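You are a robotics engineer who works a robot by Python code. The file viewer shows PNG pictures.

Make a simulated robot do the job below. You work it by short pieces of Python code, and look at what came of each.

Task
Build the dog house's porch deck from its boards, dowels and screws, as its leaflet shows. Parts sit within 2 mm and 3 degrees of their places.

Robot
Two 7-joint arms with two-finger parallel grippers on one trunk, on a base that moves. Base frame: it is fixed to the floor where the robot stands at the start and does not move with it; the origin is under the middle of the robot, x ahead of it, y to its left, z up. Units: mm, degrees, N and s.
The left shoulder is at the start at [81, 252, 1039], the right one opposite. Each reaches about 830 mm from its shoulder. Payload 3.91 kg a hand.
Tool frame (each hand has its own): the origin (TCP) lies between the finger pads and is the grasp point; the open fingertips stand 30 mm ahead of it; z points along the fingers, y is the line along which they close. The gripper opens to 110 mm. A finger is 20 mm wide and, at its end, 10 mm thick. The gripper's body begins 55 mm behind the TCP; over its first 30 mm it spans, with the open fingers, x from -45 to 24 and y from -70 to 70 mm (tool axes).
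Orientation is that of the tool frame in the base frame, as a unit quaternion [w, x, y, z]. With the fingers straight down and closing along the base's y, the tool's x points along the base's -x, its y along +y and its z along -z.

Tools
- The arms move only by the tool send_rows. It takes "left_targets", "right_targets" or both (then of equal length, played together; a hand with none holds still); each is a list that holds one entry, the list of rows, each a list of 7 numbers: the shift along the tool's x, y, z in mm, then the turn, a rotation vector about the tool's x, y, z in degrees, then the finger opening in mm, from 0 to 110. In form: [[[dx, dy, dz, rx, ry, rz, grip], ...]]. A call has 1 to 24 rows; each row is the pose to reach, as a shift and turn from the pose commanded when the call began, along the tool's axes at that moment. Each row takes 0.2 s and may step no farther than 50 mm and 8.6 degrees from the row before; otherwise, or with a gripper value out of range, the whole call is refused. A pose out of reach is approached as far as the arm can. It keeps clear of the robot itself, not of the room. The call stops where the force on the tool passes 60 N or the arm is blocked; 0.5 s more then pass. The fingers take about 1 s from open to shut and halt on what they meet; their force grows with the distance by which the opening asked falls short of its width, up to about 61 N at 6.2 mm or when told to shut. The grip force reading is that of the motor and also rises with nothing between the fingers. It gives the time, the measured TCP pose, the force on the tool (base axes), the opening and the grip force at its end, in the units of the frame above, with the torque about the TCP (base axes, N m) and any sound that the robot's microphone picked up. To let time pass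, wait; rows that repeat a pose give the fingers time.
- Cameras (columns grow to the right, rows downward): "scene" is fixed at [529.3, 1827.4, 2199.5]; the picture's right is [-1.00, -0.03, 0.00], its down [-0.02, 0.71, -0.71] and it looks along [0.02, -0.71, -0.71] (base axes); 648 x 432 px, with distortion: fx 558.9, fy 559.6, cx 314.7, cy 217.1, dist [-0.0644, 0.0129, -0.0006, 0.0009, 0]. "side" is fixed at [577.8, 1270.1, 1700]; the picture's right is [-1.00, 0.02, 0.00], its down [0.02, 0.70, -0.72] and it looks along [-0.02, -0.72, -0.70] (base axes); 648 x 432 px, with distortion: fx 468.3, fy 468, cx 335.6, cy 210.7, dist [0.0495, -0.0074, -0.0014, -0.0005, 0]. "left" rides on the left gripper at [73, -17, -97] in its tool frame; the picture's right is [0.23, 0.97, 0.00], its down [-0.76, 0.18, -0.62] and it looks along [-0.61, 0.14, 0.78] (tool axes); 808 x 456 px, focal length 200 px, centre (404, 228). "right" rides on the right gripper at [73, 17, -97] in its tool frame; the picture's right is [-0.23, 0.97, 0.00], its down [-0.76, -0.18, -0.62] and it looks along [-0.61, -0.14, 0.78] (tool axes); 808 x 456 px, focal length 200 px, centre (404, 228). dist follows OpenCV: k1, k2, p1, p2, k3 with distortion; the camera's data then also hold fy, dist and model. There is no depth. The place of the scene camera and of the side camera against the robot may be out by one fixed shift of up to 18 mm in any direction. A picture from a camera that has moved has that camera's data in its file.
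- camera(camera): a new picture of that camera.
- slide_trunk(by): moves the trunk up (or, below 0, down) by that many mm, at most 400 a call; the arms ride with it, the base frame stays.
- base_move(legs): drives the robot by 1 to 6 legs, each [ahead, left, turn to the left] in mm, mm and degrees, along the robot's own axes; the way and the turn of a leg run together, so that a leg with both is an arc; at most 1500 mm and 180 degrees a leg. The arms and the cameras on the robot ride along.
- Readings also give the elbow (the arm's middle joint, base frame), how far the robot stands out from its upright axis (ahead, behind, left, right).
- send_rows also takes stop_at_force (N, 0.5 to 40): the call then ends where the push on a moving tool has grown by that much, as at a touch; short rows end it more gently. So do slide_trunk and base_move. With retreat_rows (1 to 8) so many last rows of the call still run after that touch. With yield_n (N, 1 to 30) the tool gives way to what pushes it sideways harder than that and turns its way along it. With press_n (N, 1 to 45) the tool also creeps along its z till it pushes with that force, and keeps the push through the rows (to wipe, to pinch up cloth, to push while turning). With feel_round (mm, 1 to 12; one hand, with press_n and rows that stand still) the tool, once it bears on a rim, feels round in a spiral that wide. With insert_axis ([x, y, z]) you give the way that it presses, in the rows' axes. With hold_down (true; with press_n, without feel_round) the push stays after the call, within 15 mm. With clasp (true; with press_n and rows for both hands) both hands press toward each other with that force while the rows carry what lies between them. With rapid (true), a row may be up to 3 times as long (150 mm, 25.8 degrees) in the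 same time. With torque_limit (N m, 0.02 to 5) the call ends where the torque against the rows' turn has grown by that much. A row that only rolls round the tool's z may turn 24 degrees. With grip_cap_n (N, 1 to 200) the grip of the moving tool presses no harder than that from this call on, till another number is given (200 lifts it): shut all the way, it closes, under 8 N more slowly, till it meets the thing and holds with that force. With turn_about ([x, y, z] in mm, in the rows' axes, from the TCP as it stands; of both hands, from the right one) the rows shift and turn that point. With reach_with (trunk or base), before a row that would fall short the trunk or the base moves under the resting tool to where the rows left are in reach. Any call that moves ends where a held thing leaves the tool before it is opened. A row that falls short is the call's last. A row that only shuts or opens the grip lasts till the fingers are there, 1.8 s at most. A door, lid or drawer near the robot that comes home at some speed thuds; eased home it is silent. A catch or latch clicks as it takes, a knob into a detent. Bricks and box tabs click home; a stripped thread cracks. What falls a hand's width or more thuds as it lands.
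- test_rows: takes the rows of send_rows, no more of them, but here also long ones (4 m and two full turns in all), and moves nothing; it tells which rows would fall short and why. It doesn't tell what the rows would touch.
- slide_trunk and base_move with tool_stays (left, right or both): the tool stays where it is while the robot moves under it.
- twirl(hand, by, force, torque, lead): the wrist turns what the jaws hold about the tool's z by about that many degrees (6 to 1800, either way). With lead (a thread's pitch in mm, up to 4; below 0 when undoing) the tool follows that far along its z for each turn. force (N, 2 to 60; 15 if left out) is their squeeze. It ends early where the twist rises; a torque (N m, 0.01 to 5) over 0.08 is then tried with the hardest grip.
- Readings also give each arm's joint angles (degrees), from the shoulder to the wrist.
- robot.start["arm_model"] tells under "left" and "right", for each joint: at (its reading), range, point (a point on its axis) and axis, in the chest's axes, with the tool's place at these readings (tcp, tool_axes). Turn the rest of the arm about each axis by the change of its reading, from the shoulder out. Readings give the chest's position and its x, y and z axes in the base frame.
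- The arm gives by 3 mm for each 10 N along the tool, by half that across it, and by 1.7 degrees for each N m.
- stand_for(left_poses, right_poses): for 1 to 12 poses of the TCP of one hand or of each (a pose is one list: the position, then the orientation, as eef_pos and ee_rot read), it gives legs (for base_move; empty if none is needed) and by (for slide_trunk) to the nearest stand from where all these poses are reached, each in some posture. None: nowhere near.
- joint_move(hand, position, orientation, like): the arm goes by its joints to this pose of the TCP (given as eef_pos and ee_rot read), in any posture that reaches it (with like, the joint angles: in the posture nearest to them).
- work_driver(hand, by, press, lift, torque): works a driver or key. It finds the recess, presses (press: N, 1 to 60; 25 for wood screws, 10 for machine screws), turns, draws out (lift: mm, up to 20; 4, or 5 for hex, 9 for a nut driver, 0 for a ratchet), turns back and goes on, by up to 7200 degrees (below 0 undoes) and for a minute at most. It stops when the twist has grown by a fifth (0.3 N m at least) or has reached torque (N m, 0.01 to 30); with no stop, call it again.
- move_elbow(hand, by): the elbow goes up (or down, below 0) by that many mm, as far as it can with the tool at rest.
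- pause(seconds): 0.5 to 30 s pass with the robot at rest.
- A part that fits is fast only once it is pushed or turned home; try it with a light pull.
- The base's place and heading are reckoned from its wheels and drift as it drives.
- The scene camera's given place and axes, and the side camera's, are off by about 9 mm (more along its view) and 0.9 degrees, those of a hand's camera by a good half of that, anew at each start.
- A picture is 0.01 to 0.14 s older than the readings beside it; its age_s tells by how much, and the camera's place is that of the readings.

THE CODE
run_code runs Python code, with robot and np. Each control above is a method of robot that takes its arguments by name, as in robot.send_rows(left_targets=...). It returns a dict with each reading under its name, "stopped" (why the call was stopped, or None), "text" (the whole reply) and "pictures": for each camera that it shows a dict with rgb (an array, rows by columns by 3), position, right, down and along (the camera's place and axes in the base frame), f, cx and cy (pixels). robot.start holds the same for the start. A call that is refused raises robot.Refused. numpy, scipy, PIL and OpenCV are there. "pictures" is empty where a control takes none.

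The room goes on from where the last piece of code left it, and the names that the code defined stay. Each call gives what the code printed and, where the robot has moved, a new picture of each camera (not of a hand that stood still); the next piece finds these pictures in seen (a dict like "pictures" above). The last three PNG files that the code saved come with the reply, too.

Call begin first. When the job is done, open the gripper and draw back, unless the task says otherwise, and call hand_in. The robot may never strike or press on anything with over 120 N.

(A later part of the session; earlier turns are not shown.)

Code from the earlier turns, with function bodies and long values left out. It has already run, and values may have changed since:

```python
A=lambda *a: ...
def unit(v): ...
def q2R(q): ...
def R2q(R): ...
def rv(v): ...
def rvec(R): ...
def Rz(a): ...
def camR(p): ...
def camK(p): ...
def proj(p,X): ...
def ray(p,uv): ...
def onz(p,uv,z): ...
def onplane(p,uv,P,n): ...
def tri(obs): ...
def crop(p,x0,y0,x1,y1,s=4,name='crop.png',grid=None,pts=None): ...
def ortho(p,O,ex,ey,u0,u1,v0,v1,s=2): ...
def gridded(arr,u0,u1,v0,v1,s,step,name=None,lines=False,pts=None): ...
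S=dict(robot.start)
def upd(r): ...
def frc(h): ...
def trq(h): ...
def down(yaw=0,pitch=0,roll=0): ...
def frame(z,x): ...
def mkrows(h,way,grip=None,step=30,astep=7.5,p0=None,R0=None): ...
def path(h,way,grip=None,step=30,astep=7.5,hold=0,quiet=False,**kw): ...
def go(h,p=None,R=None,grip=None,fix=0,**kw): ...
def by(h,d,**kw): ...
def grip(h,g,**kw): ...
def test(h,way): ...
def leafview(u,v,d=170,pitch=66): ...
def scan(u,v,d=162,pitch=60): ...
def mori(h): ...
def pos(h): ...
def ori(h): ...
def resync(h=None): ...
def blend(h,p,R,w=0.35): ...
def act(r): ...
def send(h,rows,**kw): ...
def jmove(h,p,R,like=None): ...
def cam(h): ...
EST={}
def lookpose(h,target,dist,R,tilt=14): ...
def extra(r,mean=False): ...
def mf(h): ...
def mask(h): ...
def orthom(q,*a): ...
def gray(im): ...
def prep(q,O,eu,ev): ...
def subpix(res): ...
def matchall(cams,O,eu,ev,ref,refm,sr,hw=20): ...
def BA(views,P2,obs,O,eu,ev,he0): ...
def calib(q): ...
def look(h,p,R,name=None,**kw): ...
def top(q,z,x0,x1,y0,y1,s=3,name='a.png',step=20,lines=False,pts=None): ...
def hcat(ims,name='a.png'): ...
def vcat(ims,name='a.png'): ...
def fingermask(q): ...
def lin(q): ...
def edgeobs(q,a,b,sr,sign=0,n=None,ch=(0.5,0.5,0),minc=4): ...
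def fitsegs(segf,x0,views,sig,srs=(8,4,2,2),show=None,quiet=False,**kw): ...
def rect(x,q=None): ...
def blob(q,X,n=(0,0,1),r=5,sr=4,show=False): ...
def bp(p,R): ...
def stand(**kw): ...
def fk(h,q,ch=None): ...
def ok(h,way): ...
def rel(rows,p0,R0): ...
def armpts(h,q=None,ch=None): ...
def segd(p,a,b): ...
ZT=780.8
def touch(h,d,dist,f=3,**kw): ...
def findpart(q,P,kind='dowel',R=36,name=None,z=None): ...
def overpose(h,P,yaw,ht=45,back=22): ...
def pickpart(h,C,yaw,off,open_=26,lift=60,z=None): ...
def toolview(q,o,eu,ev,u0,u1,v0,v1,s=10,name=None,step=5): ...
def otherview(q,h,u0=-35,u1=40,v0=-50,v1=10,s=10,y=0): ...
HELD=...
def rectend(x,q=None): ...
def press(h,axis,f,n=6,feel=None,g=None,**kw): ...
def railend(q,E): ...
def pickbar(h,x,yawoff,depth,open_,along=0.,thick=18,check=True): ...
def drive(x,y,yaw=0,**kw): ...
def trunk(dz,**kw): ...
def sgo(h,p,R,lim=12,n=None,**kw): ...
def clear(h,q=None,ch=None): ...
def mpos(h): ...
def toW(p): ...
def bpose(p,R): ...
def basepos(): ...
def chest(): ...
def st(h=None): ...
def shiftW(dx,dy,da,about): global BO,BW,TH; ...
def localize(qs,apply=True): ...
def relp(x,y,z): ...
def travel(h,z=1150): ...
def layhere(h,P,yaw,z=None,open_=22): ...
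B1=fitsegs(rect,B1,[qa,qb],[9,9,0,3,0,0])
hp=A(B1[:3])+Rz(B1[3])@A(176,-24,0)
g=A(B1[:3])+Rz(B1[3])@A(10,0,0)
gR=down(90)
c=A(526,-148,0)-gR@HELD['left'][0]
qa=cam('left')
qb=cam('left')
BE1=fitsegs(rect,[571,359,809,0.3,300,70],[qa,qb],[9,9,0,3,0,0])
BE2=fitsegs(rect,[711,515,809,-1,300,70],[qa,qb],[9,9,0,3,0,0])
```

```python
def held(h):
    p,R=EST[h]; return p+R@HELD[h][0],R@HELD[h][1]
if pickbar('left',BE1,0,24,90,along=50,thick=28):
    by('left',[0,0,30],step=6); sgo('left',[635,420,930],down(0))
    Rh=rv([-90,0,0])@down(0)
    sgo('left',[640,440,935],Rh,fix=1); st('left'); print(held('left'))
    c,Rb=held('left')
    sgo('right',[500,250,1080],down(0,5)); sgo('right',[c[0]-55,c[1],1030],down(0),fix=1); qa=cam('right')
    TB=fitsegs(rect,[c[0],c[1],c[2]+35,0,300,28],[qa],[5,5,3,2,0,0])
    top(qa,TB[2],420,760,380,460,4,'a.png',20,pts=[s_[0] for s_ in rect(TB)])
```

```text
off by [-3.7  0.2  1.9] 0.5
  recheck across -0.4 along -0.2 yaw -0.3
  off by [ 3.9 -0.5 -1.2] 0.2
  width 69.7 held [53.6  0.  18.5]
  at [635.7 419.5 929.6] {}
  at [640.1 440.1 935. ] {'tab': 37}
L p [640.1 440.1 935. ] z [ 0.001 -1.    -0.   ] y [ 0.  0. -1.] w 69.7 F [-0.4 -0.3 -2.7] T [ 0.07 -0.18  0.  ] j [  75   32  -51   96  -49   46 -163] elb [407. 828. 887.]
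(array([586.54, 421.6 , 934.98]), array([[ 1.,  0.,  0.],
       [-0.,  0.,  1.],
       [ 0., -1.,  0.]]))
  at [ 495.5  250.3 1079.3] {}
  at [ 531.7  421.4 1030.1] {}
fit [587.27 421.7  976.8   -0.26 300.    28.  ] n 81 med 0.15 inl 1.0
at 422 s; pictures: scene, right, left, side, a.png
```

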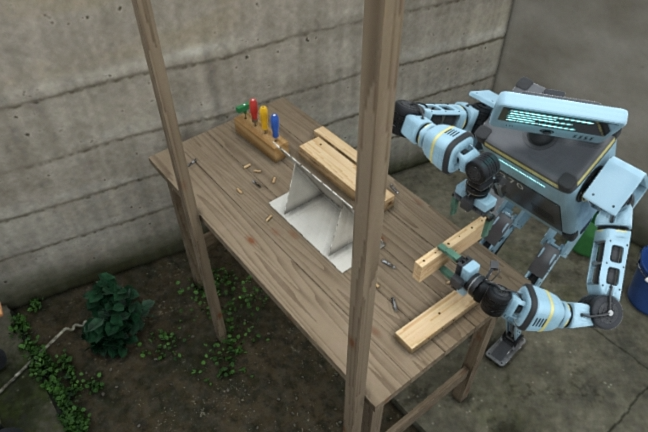

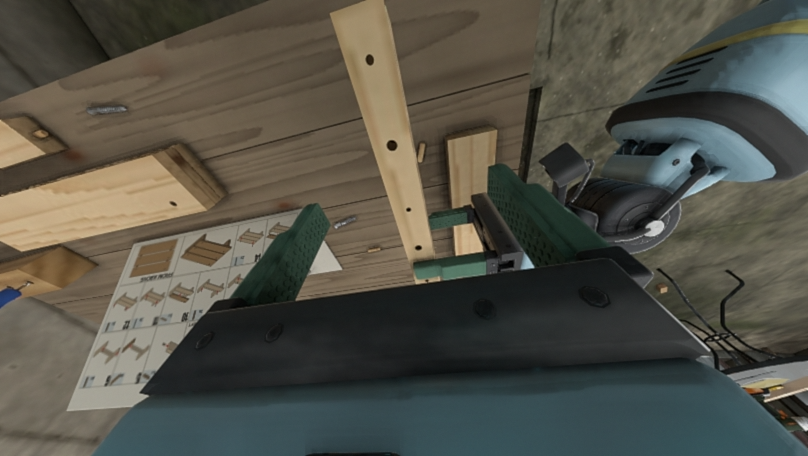

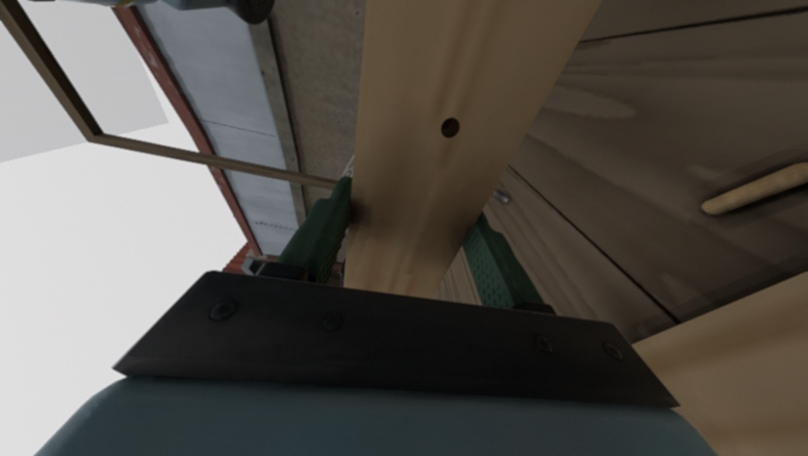

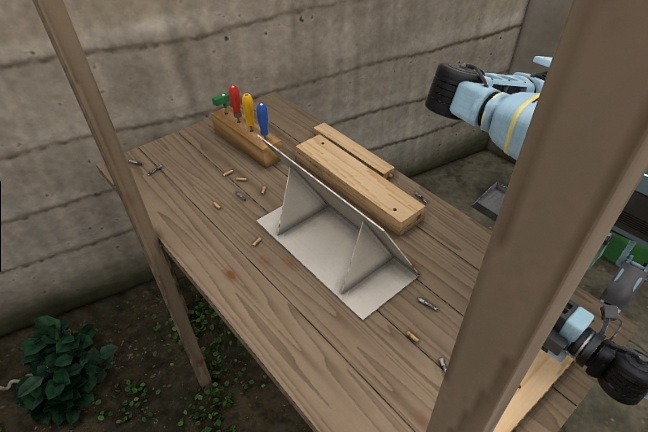

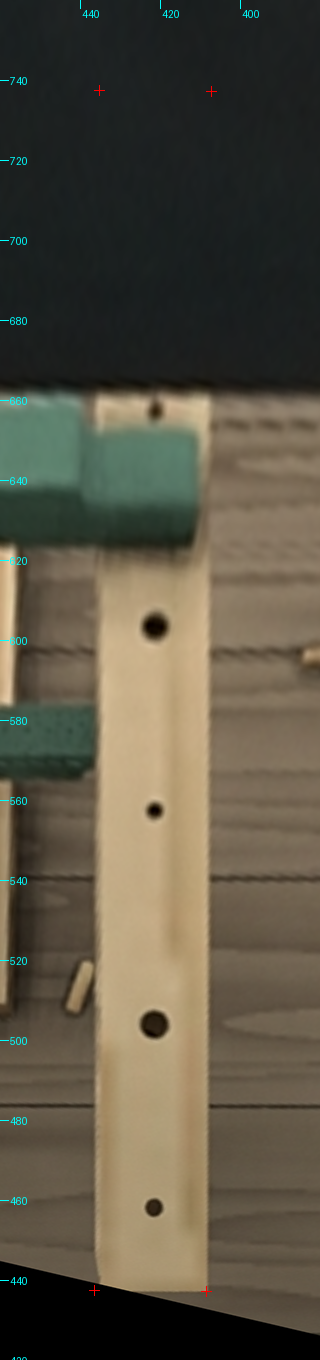

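```python
grip('right',56)
g=A(TB[0]-55,TB[1],c[2]+35+2)
if ok('right',[(g,down(TB[3]))]):
    go('right',g+[0,0,40],down(TB[3]),fix=1)
    r=go('right',g,step=4,stop_at_force=4); print(r['stopped'])
    if not r['stopped']:
        grip('right',0); q=cam('right'); ql=cam('left'); st()
        cc,Rb=held('left'); gp,gR=EST['right']; v=gR.T@(cc-gp); v[1]=0
        HELD['right']=(v,gR.T@Rz(TB[3])); print(HELD['right'][0])
        if 26<S['right_width']<31:
            grip('left',104); by('left',[0,90,0],step=12); st()
```

```text
None
L p [639.9 440.  934.7] z [ 0.003 -1.    -0.002] y [-0.     0.002 -1.   ] w 69.7 F [ 0.5 -0.3 -3.3] T [ 0.07 -0.15  0.02] j [  75   32  -51   96  -49   46 -163] elb [407. 830. 888.]
R p [535.3 419.5 973.1] z [-0.004  0.    -1.   ] y [0.005 1.    0.   ] w 27.7 F [-0.4  0.  -0.2] T [0.06 0.01 0.06] j [137  16 -94 108 -74  86 -87] elb [ 524.  113. 1177.]
[-51.16   0.    38.22]
L p [639.7 529.1 935.2] z [-0.002 -1.    -0.003] y [-0.     0.003 -1.   ] w 103.6 F [ 0.3  0.8 -0.6] T [-0.   -0.04  0.01] j [  70   39  -41   95  -45   57 -166] elb [374. 871. 889.]
R p [535.3 419.5 973.1] z [-0.004  0.    -1.   ] y [0.005 1.    0.   ] w 27.7 F [-0.1  0.5  0. ] T [-0.02  0.15 -0.01] j [137  16 -94 108 -74  86 -87] elb [ 524.  113. 1177.]
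at 430 s; pictures: scene, right, left, side
```

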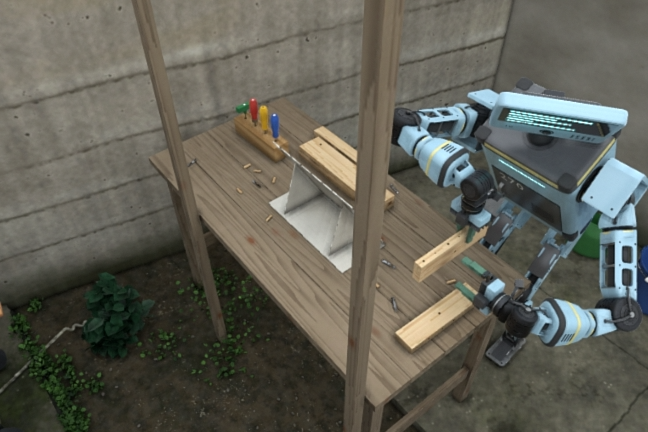

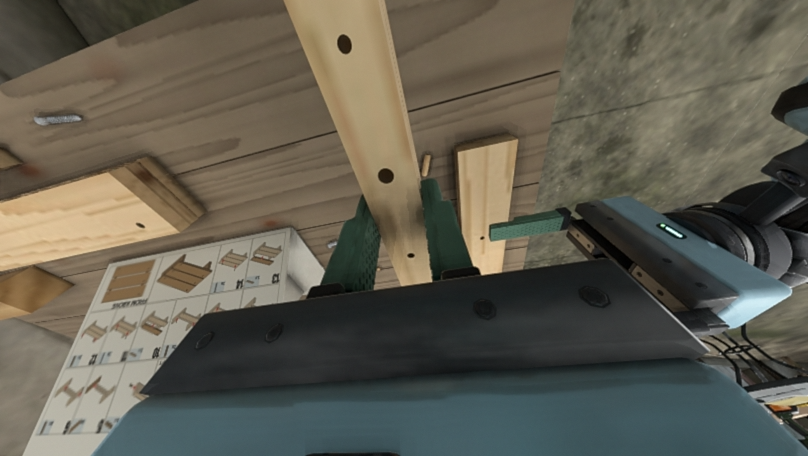

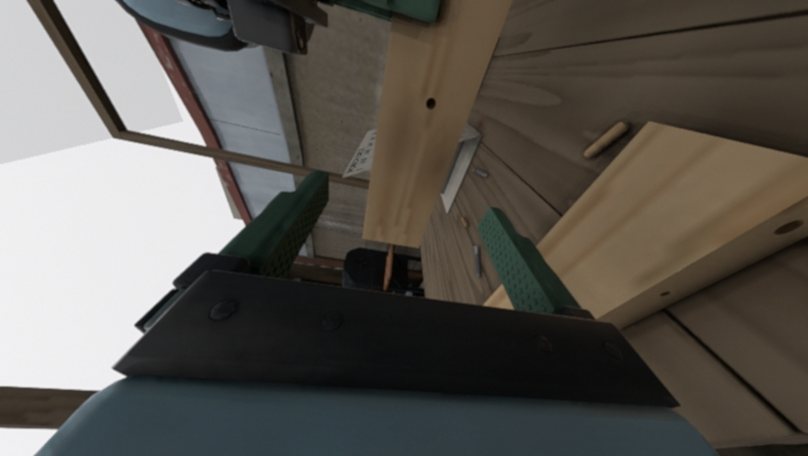

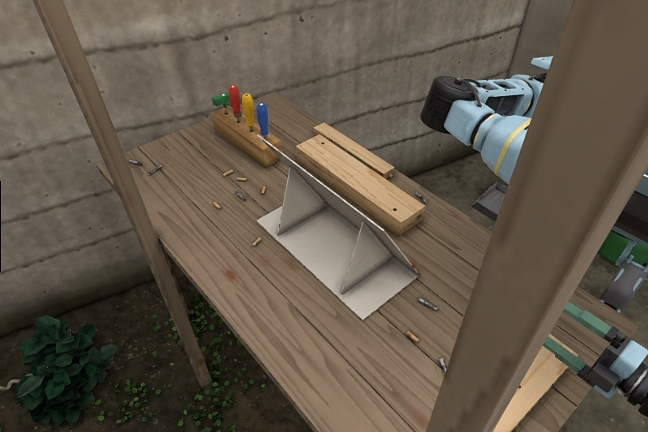

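```python
sgo('left',[620,600,1020],down(10,0),grip=110)
drive(50,400,0)
def setdown(h,c,Rb,half,f=4,open_=56,up=60):
    "c: x,y of the held part's centre; half: its half height"
    v,Rv=HELD[h]; R=Rb@Rv.T; p=A(c[0],c[1],ZT+half)-R@v
    if not sgo(h,p+[0,0,45],R): return False
    go(h,p+[0,0,7],R,step=8,fix=2,quiet=True); touch(h,[0,0,-1],14,f)
    if open_: grip(h,open_); by(h,[0,0,up],step=12,quiet=True)
    return True
setdown('right',(476,160),Rz(0),35)
qa=cam('right'); TB1=fitsegs(rect,[476,160,850.6,0,300,28],[qa],[5,5,0,2,0,0]); st()
```

```text
at [ 619.4  599.6 1019.5] {}
  base [ 46.9 397.2   0.7] None
  at [425.2 158.8 899.1] {}
  touch: force [427.4 160.9 852.5] [ 0.5 -1.   0.9]
fit [477.54 162.02 850.6    0.2  300.    28.  ] n 78 med 0.32 inl 0.77
L p [ 543.7  571.5 1019.7] z [-0.001 -0.004 -1.   ] y [-0.144  0.99  -0.004] w 109.9 F [ 0.9 -0.4  0.2] T [0.   0.   0.01] j [ 126   37  -76  102  -82  105 -106] elb [ 397.  830. 1122.]
R p [424.2 160.8 911.4] z [-0.005 -0.007 -1.   ] y [-0.004  1.    -0.007] w 55.8 F [ 0.6 -0.  -0.4] T [ 0.   -0.01  0.02] j [ 134   59 -102  134  -85   85 -106] elb [ 313. -121. 1129.]
at 448 s; pictures: scene, right, left, side
```

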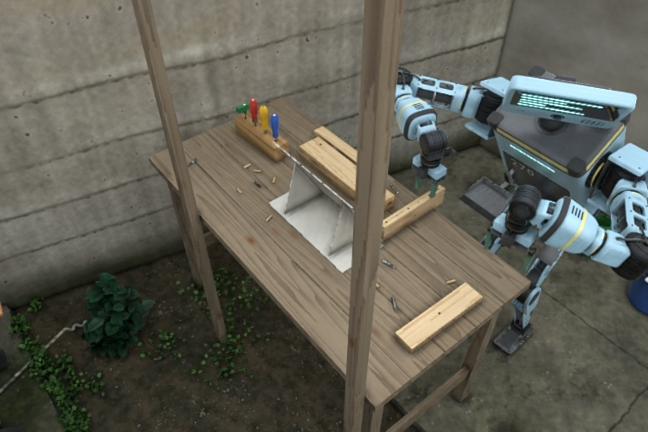

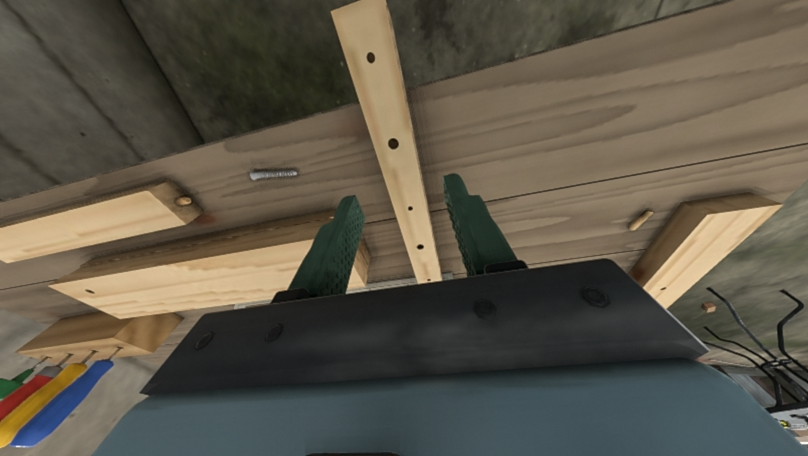

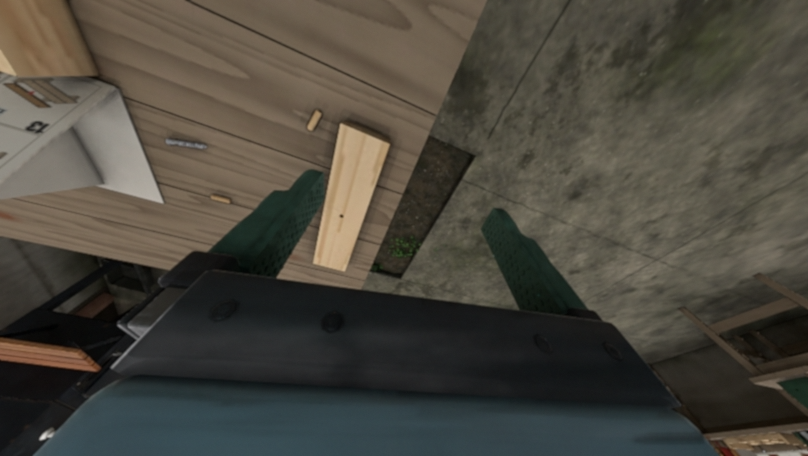

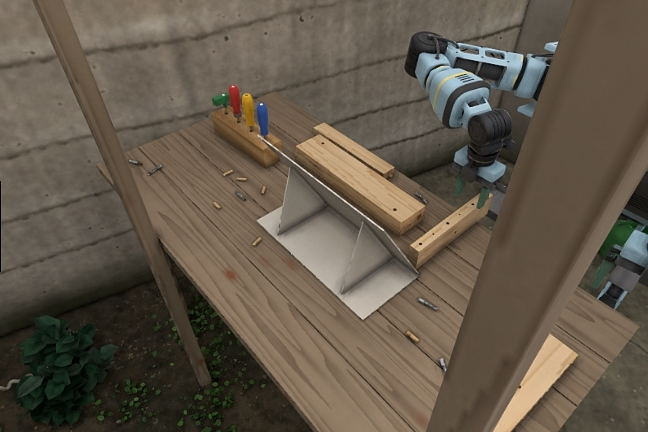

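```python
sgo('right',[480,250,1000],down(0),grip=90); sgo('left',[520,800,1050],down(20,5))
drive(150,450,0)
sgo('right',[640,480,930],down(0)); qa=cam('right')
BE2=fitsegs(rect,BE2,[qa],[9,9,0,3,0,0]); hb=blob(qa,A(BE2[0],BE2[1]-3,809),r=4,sr=6)[0]; print(hb); BE2[0]=hb[0]
if pickbar('right',BE2,0,24,90,along=-50,thick=28):
    by('right',[0,0,30],step=6); sgo('right',[590,520,1000],down(0))
    Rh=rv([90,0,0])@down(0)
    sgo('right',[580,500,1020],Rh,fix=1); st('right'); print(held('right'),clear('right'))
    c,Rb=held('right')
    sgo('left',[c[0]+55,700,1130],down(0,0)); sgo('left',[c[0]+55,c[1],1110],down(0),fix=1,grip=56); qa=cam('left')
    TB=fitsegs(rect,[c[0],c[1],c[2]+35,0,300,28.4],[qa],[1,5,0,2,0,0]); st('left')
```

```text
at [ 480.1  249.6 1000.4] {}
  at [ 520.  799. 1050.] {}
  base [148.5 444.2  -1.1] None
  at [638.1 483.  928.6] {}
fit [712.91 514.24 809.    -1.11 300.    70.  ] n 118 med 0.13 inl 1.0
[712.86 511.43 809.  ]
  recheck across 1.0 along -0.0 yaw 0.04
  width 69.9 held [-49.9   0.   20.7]
  at [589.4 520.9 999.5] {}
  at [ 579.8  499.6 1019.3] {}
R p [ 579.8  499.6 1019.3] z [-0.001  1.    -0.001] y [0.    0.001 1.   ] w 69.9 F [ 0.5 -0.4 -3.5] T [-0.11  0.2  -0.02] j [  85   32  -62  117  -69   25 -132] elb [465.  35. 934.]
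(array([ 629.71,  520.34, 1019.29]), array([[ 1., -0.,  0.],
       [ 0.,  0., -1.],
       [ 0.,  1.,  0.]])) {'wall': 772, 'leaf': 111, 'drv': 411, 'post': 429, 'tab': 83}
  at [ 683.9  700.6 1130. ] {}
  at [ 684.5  520.2 1109.7] {}
fit [ 631.85  524.3  1054.29    0.59  300.     28.4 ] n 86 med 0.2 inl 1.0
L p [ 684.   520.  1109.7] z [ 0.004  0.001 -1.   ] y [0.002 1.    0.001] w 56.2 F [ 0.3  0.  -0.1] T [-0.01 -0.01 -0.01] j [ 146   19  -91   79  -68  101 -117] elb [ 523.  772. 1230.]
at 480 s; pictures: scene, right, left, side
```

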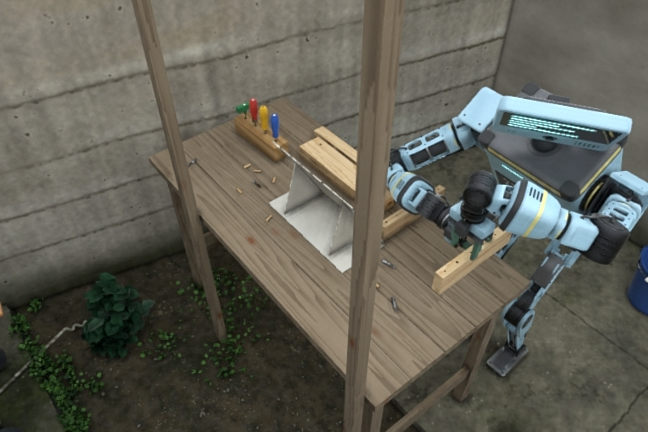

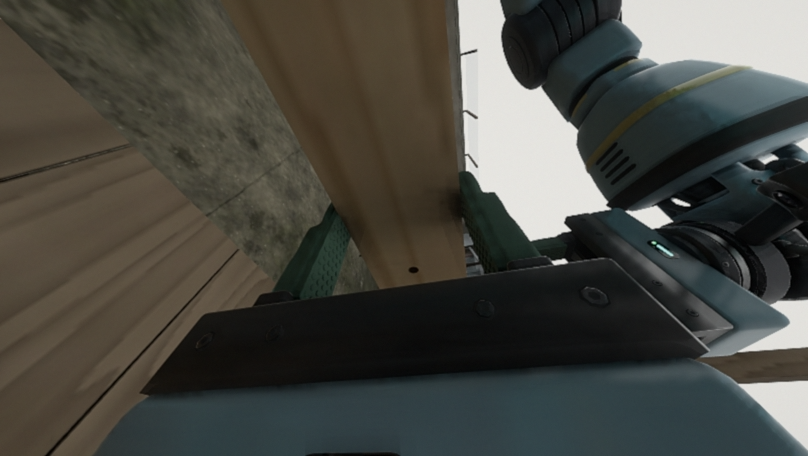

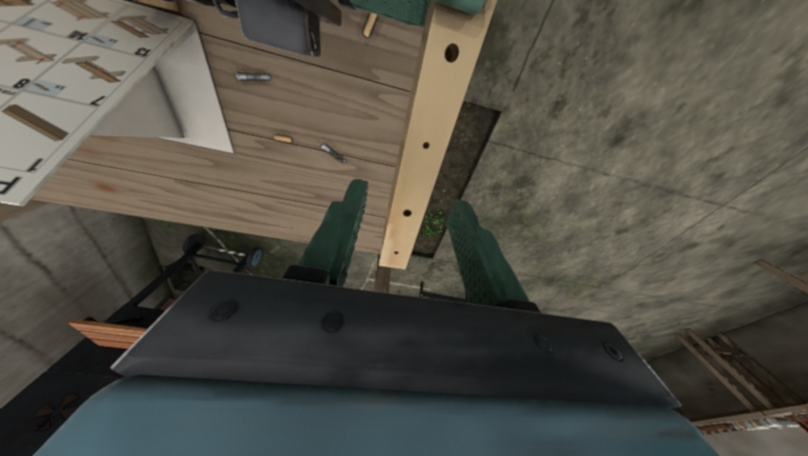

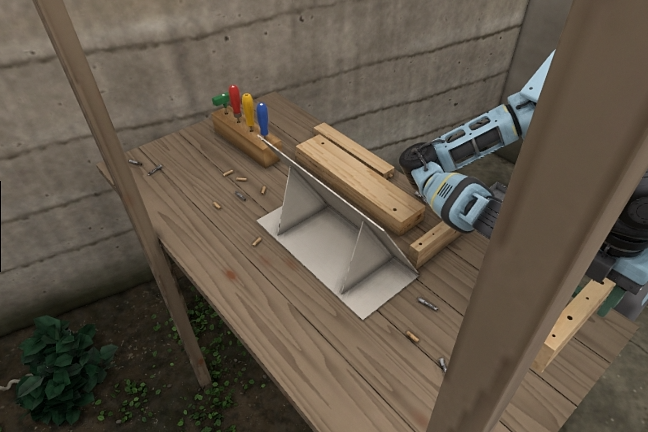

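```python
g=A(TB[0]+52,TB[1]+0.5,TB[2]+2)
go('left',g+[0,0,40],down(TB[3]),fix=1)
r=go('left',g,step=4,stop_at_force=4); print(r['stopped'])
if not r['stopped']:
    grip('left',0); q=cam('left'); st()
    gp,gR=EST['left']; v=gR.T@(A(TB[0],TB[1],TB[2]-35)-gp); v[1]=0
    HELD['left']=(v,gR.T@Rz(TB[3])); print(HELD['left'][0])
    if 26<S['left_width']<31:
        grip('right',104); by('left',[0,70,0],step=12); by('left',[0,30,-20])
        act(robot.move_elbow(hand='right',by=100.)); st('right')
        sgo('right',[540,370,1060],down(0,0)); st()
```

```text
None
L p [ 683.7  524.9 1056. ] z [-0.004  0.    -1.   ] y [-0.012  1.     0.   ] w 27.3 F [ 0.1 -1.2  0.2] T [-0.04  0.03  0.01] j [ 141   21  -93   85  -71   96 -115] elb [ 531.  789. 1203.]
R p [ 579.8  499.6 1019.3] z [-0.001  1.    -0.001] y [0.    0.001 1.   ] w 69.9 F [ 0.3  1.4 -3.7] T [-0.12  0.14  0.07] j [  86   33  -64  117  -68   24 -132] elb [471.  35. 937.]
[51.67  0.   36.89]
  [right hand out of reach, approached as far as the arm can: row 1]
R p [ 579.9  499.4 1019.5] z [0.002 1.    0.   ] y [ 0.001 -0.001  1.   ] w 103.7 F [ 0.2 -0.3  0.2] T [-0.01 -0.02 -0.04] j [ 103   37  -83  117  -28   12 -166] elb [ 488.   13. 1012.]
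  at [ 540.8  369.6 1061.5] {}
L p [ 683.6  625.8 1035.2] z [ 0.001  0.004 -1.   ] y [-0.014  1.     0.004] w 27.3 F [0.5 0.5 0.2] T [ 0.03 -0.13 -0.01] j [ 141   36  -96   94  -73   95 -121] elb [ 498.  867. 1189.]
R p [ 540.8  369.6 1061.5] z [-0.    -0.001 -1.   ] y [ 0.001  1.    -0.001] w 103.7 F [-0.2  0.2 -1.1] T [-0.01 -0.03  0.03] j [ 166   24 -112  114  -51   75 -104] elb [ 440.   78. 1312.]
at 494 s; pictures: scene, right, left, side
```

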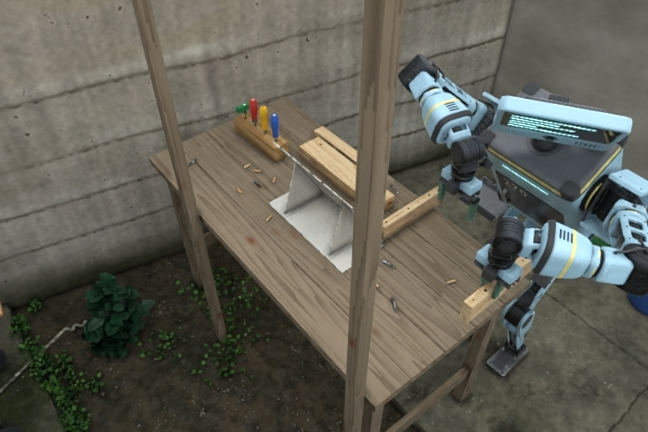

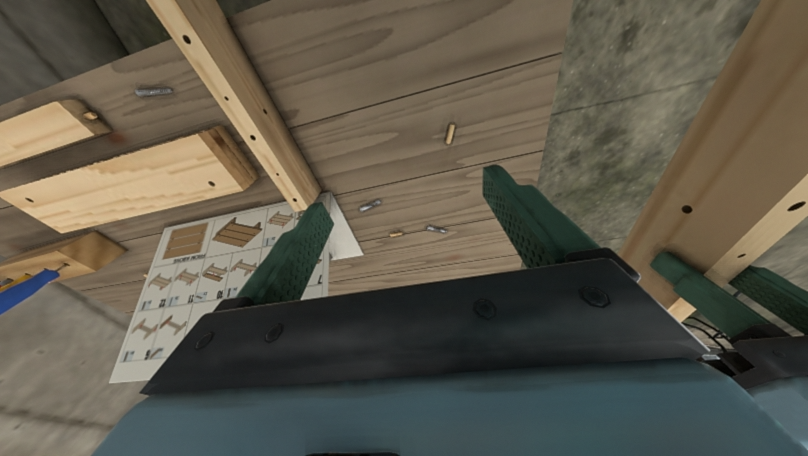

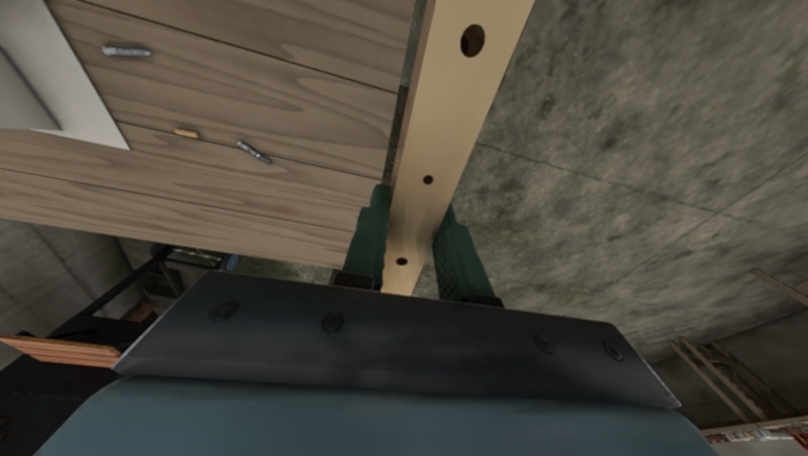

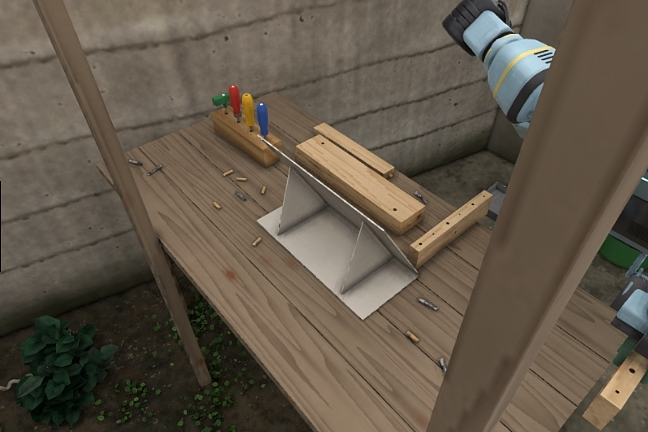

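```python
act(robot.move_elbow(hand='right',by=-130.)); sgo('right',[600,200,1100],down(-10,25)); localize([cam('right')])
setdown('left',(545,583),Rz(0),35)
qa=cam('left'); TB2=fitsegs(rect,[545,583,850.8,0,300,28.4],[qa],[5,5,0,2,0,0])
grip('left',110); travel('left',1100); travel('right',1100); drive(10,20,0)
sgo('right',[450,-150,1000],down(-40,10)); localize([cam('right')])
sgo('right',[425,-170,900],down(-90,0),grip=72); qa=cam('right')
RL=fitsegs(rect,[420,-277,809,90,324,48],[qa],[9,9,0,3,0,0],srs=(12,8,4,2,2)); st()
```

```text
at [ 600.2  199.9 1099.3] {}
  localize n 98 shift [ 0.9   0.42  0.06 -0.65] med 0.05
  at [595.4 585.8 897. ] {}
  touch: force [598.  582.9 849.3] [ 0.2 -0.2  0.1]
fit [544.8  583.52 850.8   -0.1  300.    28.4 ] n 87 med 0.23 inl 1.0
  at [595.4 581.7 998.6] {}
  at [ 625.1  735.6 1099.8] {}
  at [ 613.3  134.4 1098.9] {}
  base [18.7 29.2  0.7] None
  at [ 450.1 -150.8  999.9] {}
  localize n 35 shift [-1.89 -8.2  -0.3  -0.61] med 0.05
  at [ 426.3 -170.   900.7] {}
fit [ 419.8  -276.96  809.     90.22  324.     48.  ] n 89 med 0.12 inl 0.92
L p [ 483.5  317.7 1099.6] z [ 0.238  0.202 -0.95 ] y [-0.643  0.766  0.002] w 109.5 F [ 0.2  0.6 -0.2] T [-0.03 -0.    0.  ] j [152  55 -96 115 -83 104 -83] elb [ 272.  529. 1212.]
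R p [ 426.6 -170.2  900.4] z [-0.002  0.002 -1.   ] y [ 1.     0.001 -0.002] w 71.9 F [ 0.1  0.1 -0.3] T [-0.01 -0.03  0.01] j [124  50 -97 126 -90  85 -13] elb [ 328. -463. 1114.]
at 527 s; pictures: scene, right, left, side
```

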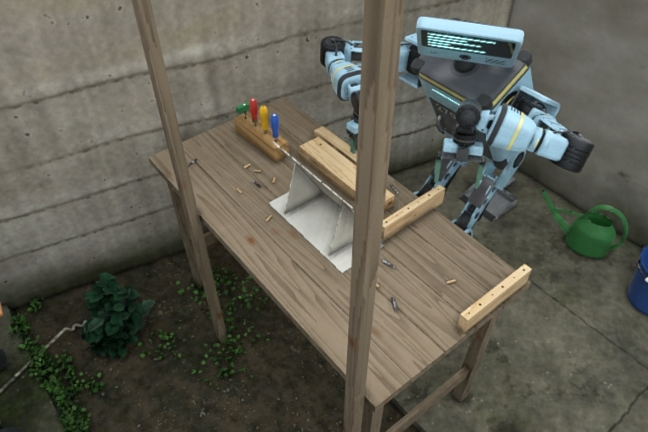

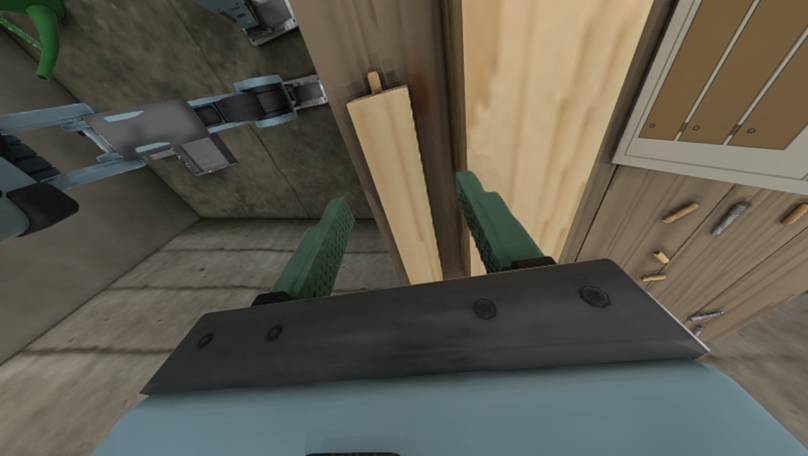

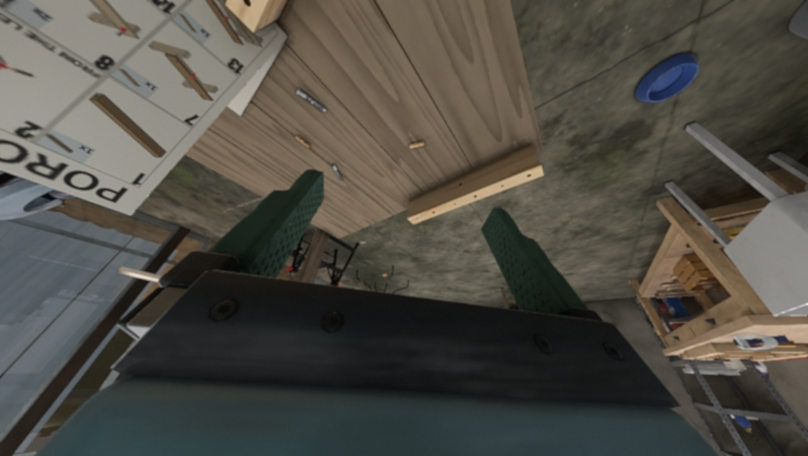

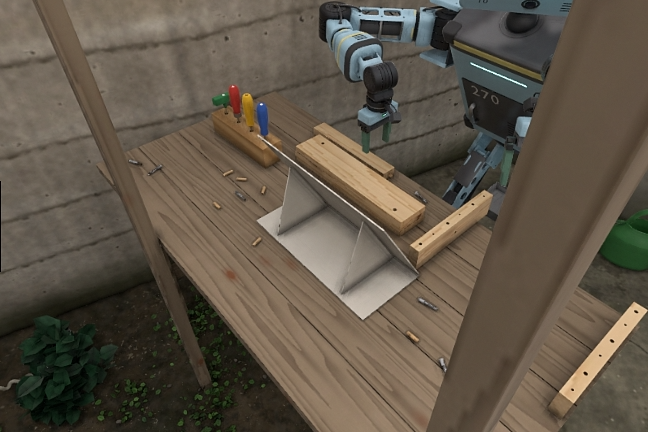

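```python
if pickbar('right',RL,-180,24,62,along=55,thick=28):
    by('right',[-3,0,45],step=6); sgo('right',[430,-150,960],down(-90)); sgo('right',[450,60,1000],down(0))
    Rh=rv([90,0,0])@down(0)
    sgo('right',[445,70,1020],Rh,fix=1); st('right'); print(held('right'),clear('right'))
    c,Rb=held('right')
    sgo('left',[c[0]+45,280,1120],down(0,0)); sgo('left',[c[0]+45,c[1],1100],down(0),fix=1,grip=56); qa=cam('left')
    TB=fitsegs(rect,[c[0],c[1],c[2]+24,0,324,28.4],[qa],[1,5,0,2,0,0]); st('left')
```

```text
recheck across 0.2 along -0.0 yaw 0.07
  width 47.8 held [-54.1   0.   20.1]
  at [ 433.6 -152.1  963.1] {}
  at [ 450.9   59.  1001.2] {}
  at [ 444.8   70.  1019.8] {'tab': 67}
R p [ 444.8   70.  1019.8] z [0.    1.    0.001] y [-0.    -0.001  1.   ] w 47.8 F [-0.  -0.4 -2.6] T [-0.04  0.12 -0.01] j [  80   32  -57  118  -74   28 -129] elb [ 322. -386.  918.]
(array([ 498.9 ,   90.1 , 1019.88]), array([[-1., -0., -0.],
       [ 0.,  0., -1.],
       [ 0., -1., -0.]])) {'wall': 328, 'leaf': 209, 'drv': 216, 'post': 567, 'tab': 67}
  at [ 544.8  280.4 1119.4] {}
  at [ 544.1   90.2 1099.5] {}
fit [ 495.81   91.17 1043.88    0.06  324.     28.4 ] n 69 med 0.46 inl 0.96
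L p [ 544.    90.3 1099.6] z [-0.  0. -1.] y [0.005 1.    0.   ] w 56.1 F [0.9 0.7 0.6] T [-0.01 -0.01 -0.01] j [ 143   18  -90   80  -69  100 -117] elb [ 385.  349. 1226.]
at 551 s; pictures: scene, right, left, side
```

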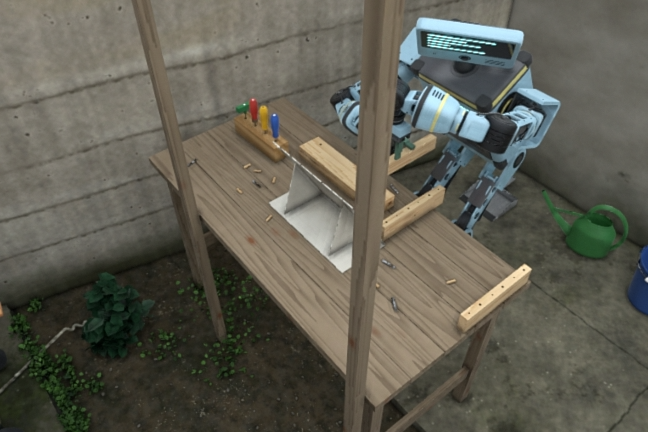

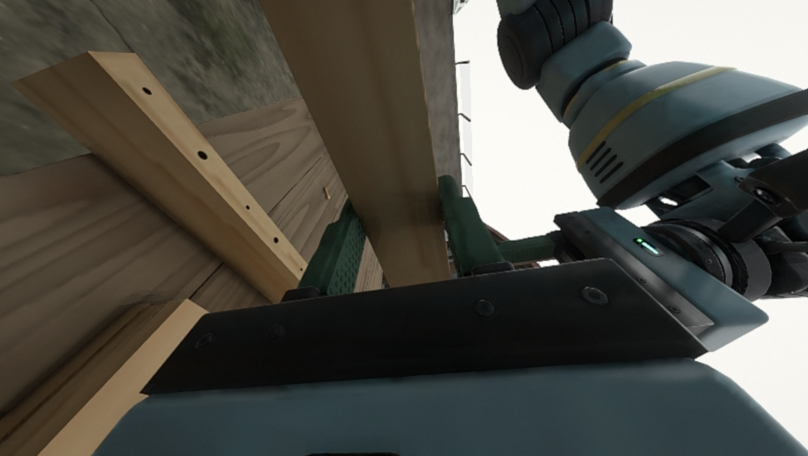

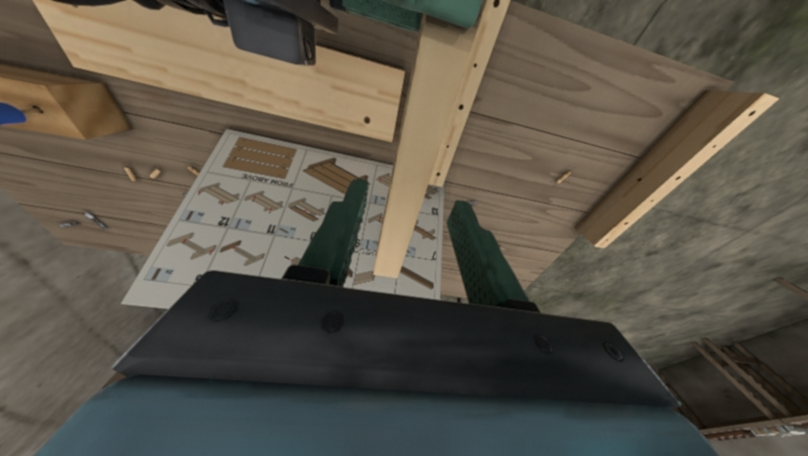

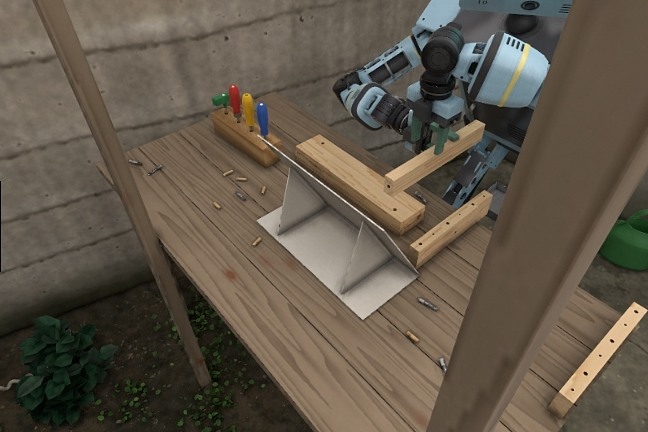

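```python
g=A(c[0]+42,TB[1],TB[2]-8)
go('left',g+[0,0,48],down(TB[3]),fix=1)
r=go('left',g,step=4,stop_at_force=4); print(r['stopped'])
if not r['stopped']:
    grip('left',0); q=cam('left'); q=cam('right'); st()
    cc,_=held('right'); gp,gR=EST['left']; v=gR.T@(cc-gp); v[1]=0
    HELD['left']=(v,gR.T@Rz(TB[3])); print(HELD['left'][0])
    if 26<S['left_width']<31:
        grip('right',90); by('left',[0,70,0],step=12); by('left',[0,90,0])
        sgo('right',[450,-60,1060],down(0,0)); sgo('right',[470,-250,1080],down(-10,15)); st()
        sgo('left',[500,260,1030],down(90)); drive(10,340,0); st()
```

```text
None
L p [ 541.4   91.4 1037.8] z [ 0.001  0.    -1.   ] y [-0.003  1.     0.   ] w 27.4 F [-0.   0.4  0.6] T [-0.02 -0.02  0.  ] j [ 138   20  -94   86  -73   94 -113] elb [ 393.  363. 1197.]
R p [ 444.3   70.3 1019.1] z [0.001 1.    0.001] y [-0.001 -0.001  1.   ] w 47.8 F [ 0.5 -0.7 -3.2] T [-0.04  0.15  0.02] j [  79   32  -57  118  -74   28 -130] elb [ 321. -385.  920.]
[43.03  0.   18.62]
  at [ 450.8  -60.3 1059.7] {}
  at [ 468.9 -249.7 1079.2] {}
L p [ 541.4  252.3 1037. ] z [ 0.004  0.    -1.   ] y [-0.001  1.     0.   ] w 27.4 F [ 0.2 -0.2 -2.7] T [-0.04 -0.09 -0.02] j [ 139   43  -95   96  -75   96 -127] elb [ 337.  480. 1185.]
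R p [ 468.9 -249.7 1079.2] z [ 0.256 -0.047 -0.966] y [ 0.174  0.985 -0.002] w 89.9 F [ 0.8  0.3 -1.1] T [-0.02 -0.01  0.05] j [ 135   58  -77  121  -84  104 -107] elb [ 281. -497. 1159.]
  at [ 499.4  259.8 1029.5] {}
  base [  7.5 335.5  -0.3] None
L p [ 499.5  565.2 1029.4] z [ 0.001 -0.002 -1.   ] y [-1.     0.017 -0.001] w 27.4 F [-0.9  0.2 -1.8] T [0.07 0.03 0.  ] j [ 144   48 -101  107  -72   93  -33] elb [ 313.  812. 1196.]
R p [ 461.6   58.2 1078.9] z [ 0.256 -0.055 -0.965] y [ 0.189  0.982 -0.006] w 89.9 F [ 0.1 -0.1  0.1] T [-0.05  0.    0.  ] j [ 137   58  -79  121  -83  103 -107] elb [ 268. -191. 1165.]
at 575 s; pictures: scene, right, left, side
```

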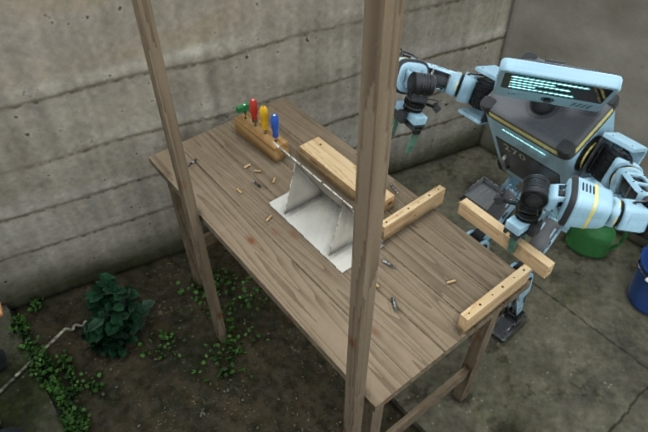

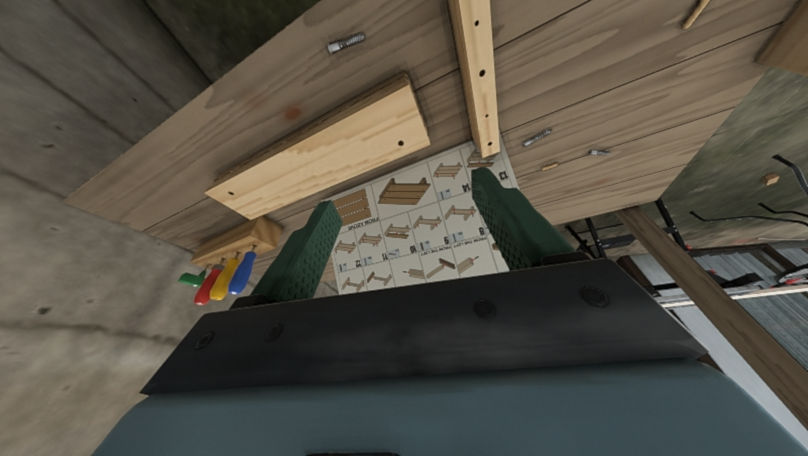

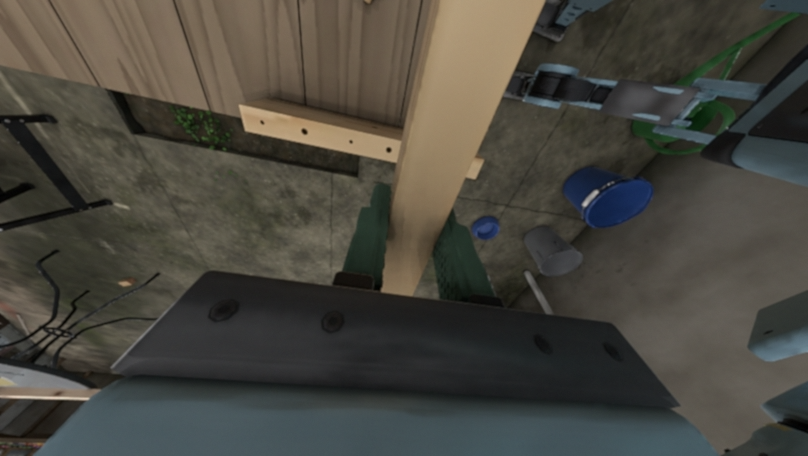

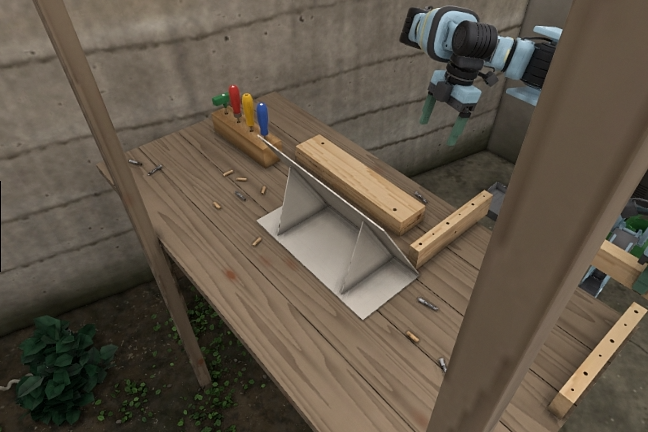

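```python
localize([cam('right')])
sgo('right',[470,230,930],down(-40,10),grip=70); qa=cam('right')
sgo('right',[440,175,915],down(0,0)); qb=cam('right')
TB1=fitsegs(rect,[477.5,162,850.8,0.2,300,28.4],[qa,qb],[5,5,2,2,0,0])
nb=Rz(TB1[3])@A(0,1,0); H1=A(TB1[0],TB1[1],TB1[2]-38)+nb*14
print(H1,blob(qa,H1,n=nb,r=4)[:2])
for a in(-127,-79,-24,24): print(a,blob(qb,A(TB1[:3])+Rz(TB1[3])@A(a,0,0),r=4 if a in(-79,24) else 2.5)[:2])
sgo('right',[430,130,930],down(0,0))
Rl=down(90+TB1[3]); tipT=HELD['left'][0]+A(162+15,0,0); p=H1+nb*10-Rl@tipT
if sgo('left',p+[0,0,70],Rl):
    go('left',p,Rl,fix=2,step=10); st('left')
    qc=look('right',[470,170,905],down(0,0))
    hcat([top(qc,H1[2],450,505,165,220,12,None,5,True,pts=[H1,H1+nb*10]),crop(qc,380,120,560,260,5,None)])
```

```text
localize n 74 shift [-2.58  1.39 -0.13 -0.43] med 0.05
  at [469.1 229.6 930.8] {}
  at [441.2 176.6 912. ] {}
fit [475.85 160.81 849.77   0.58 300.    28.4 ] n 220 med 0.09 inl 1.0
[475.71 174.8  811.77] (array([476.64, 174.81, 811.33]), np.float32(7.1798387))
-127 (array([348.21, 159.71, 849.77]), np.float32(4.7630434))
-79 (array([396.56, 160.1 , 849.77]), np.float32(7.6106124))
-24 (array([453.01, 160.58, 849.77]), np.float32(4.339934))
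24 (array([501.39, 160.97, 849.77]), np.float32(7.0602202))
  at [430.8 128.6 929.7] {}
  at [472.8 405.5 899.6] {}
L p [473.5 404.7 830.9] z [ 0.     0.001 -1.   ] y [-1.   -0.01 -0.  ] w 27.4 F [ 0.1  0.1 -2.4] T [ 0.12  0.01 -0.03] j [ 124   23 -110  105  -90   72   -8] elb [ 403.  688. 1119.]
  off by [ 0.5  3.4 -0.1] 0.3
at 588 s; pictures: scene, right, left, side, a.png
```

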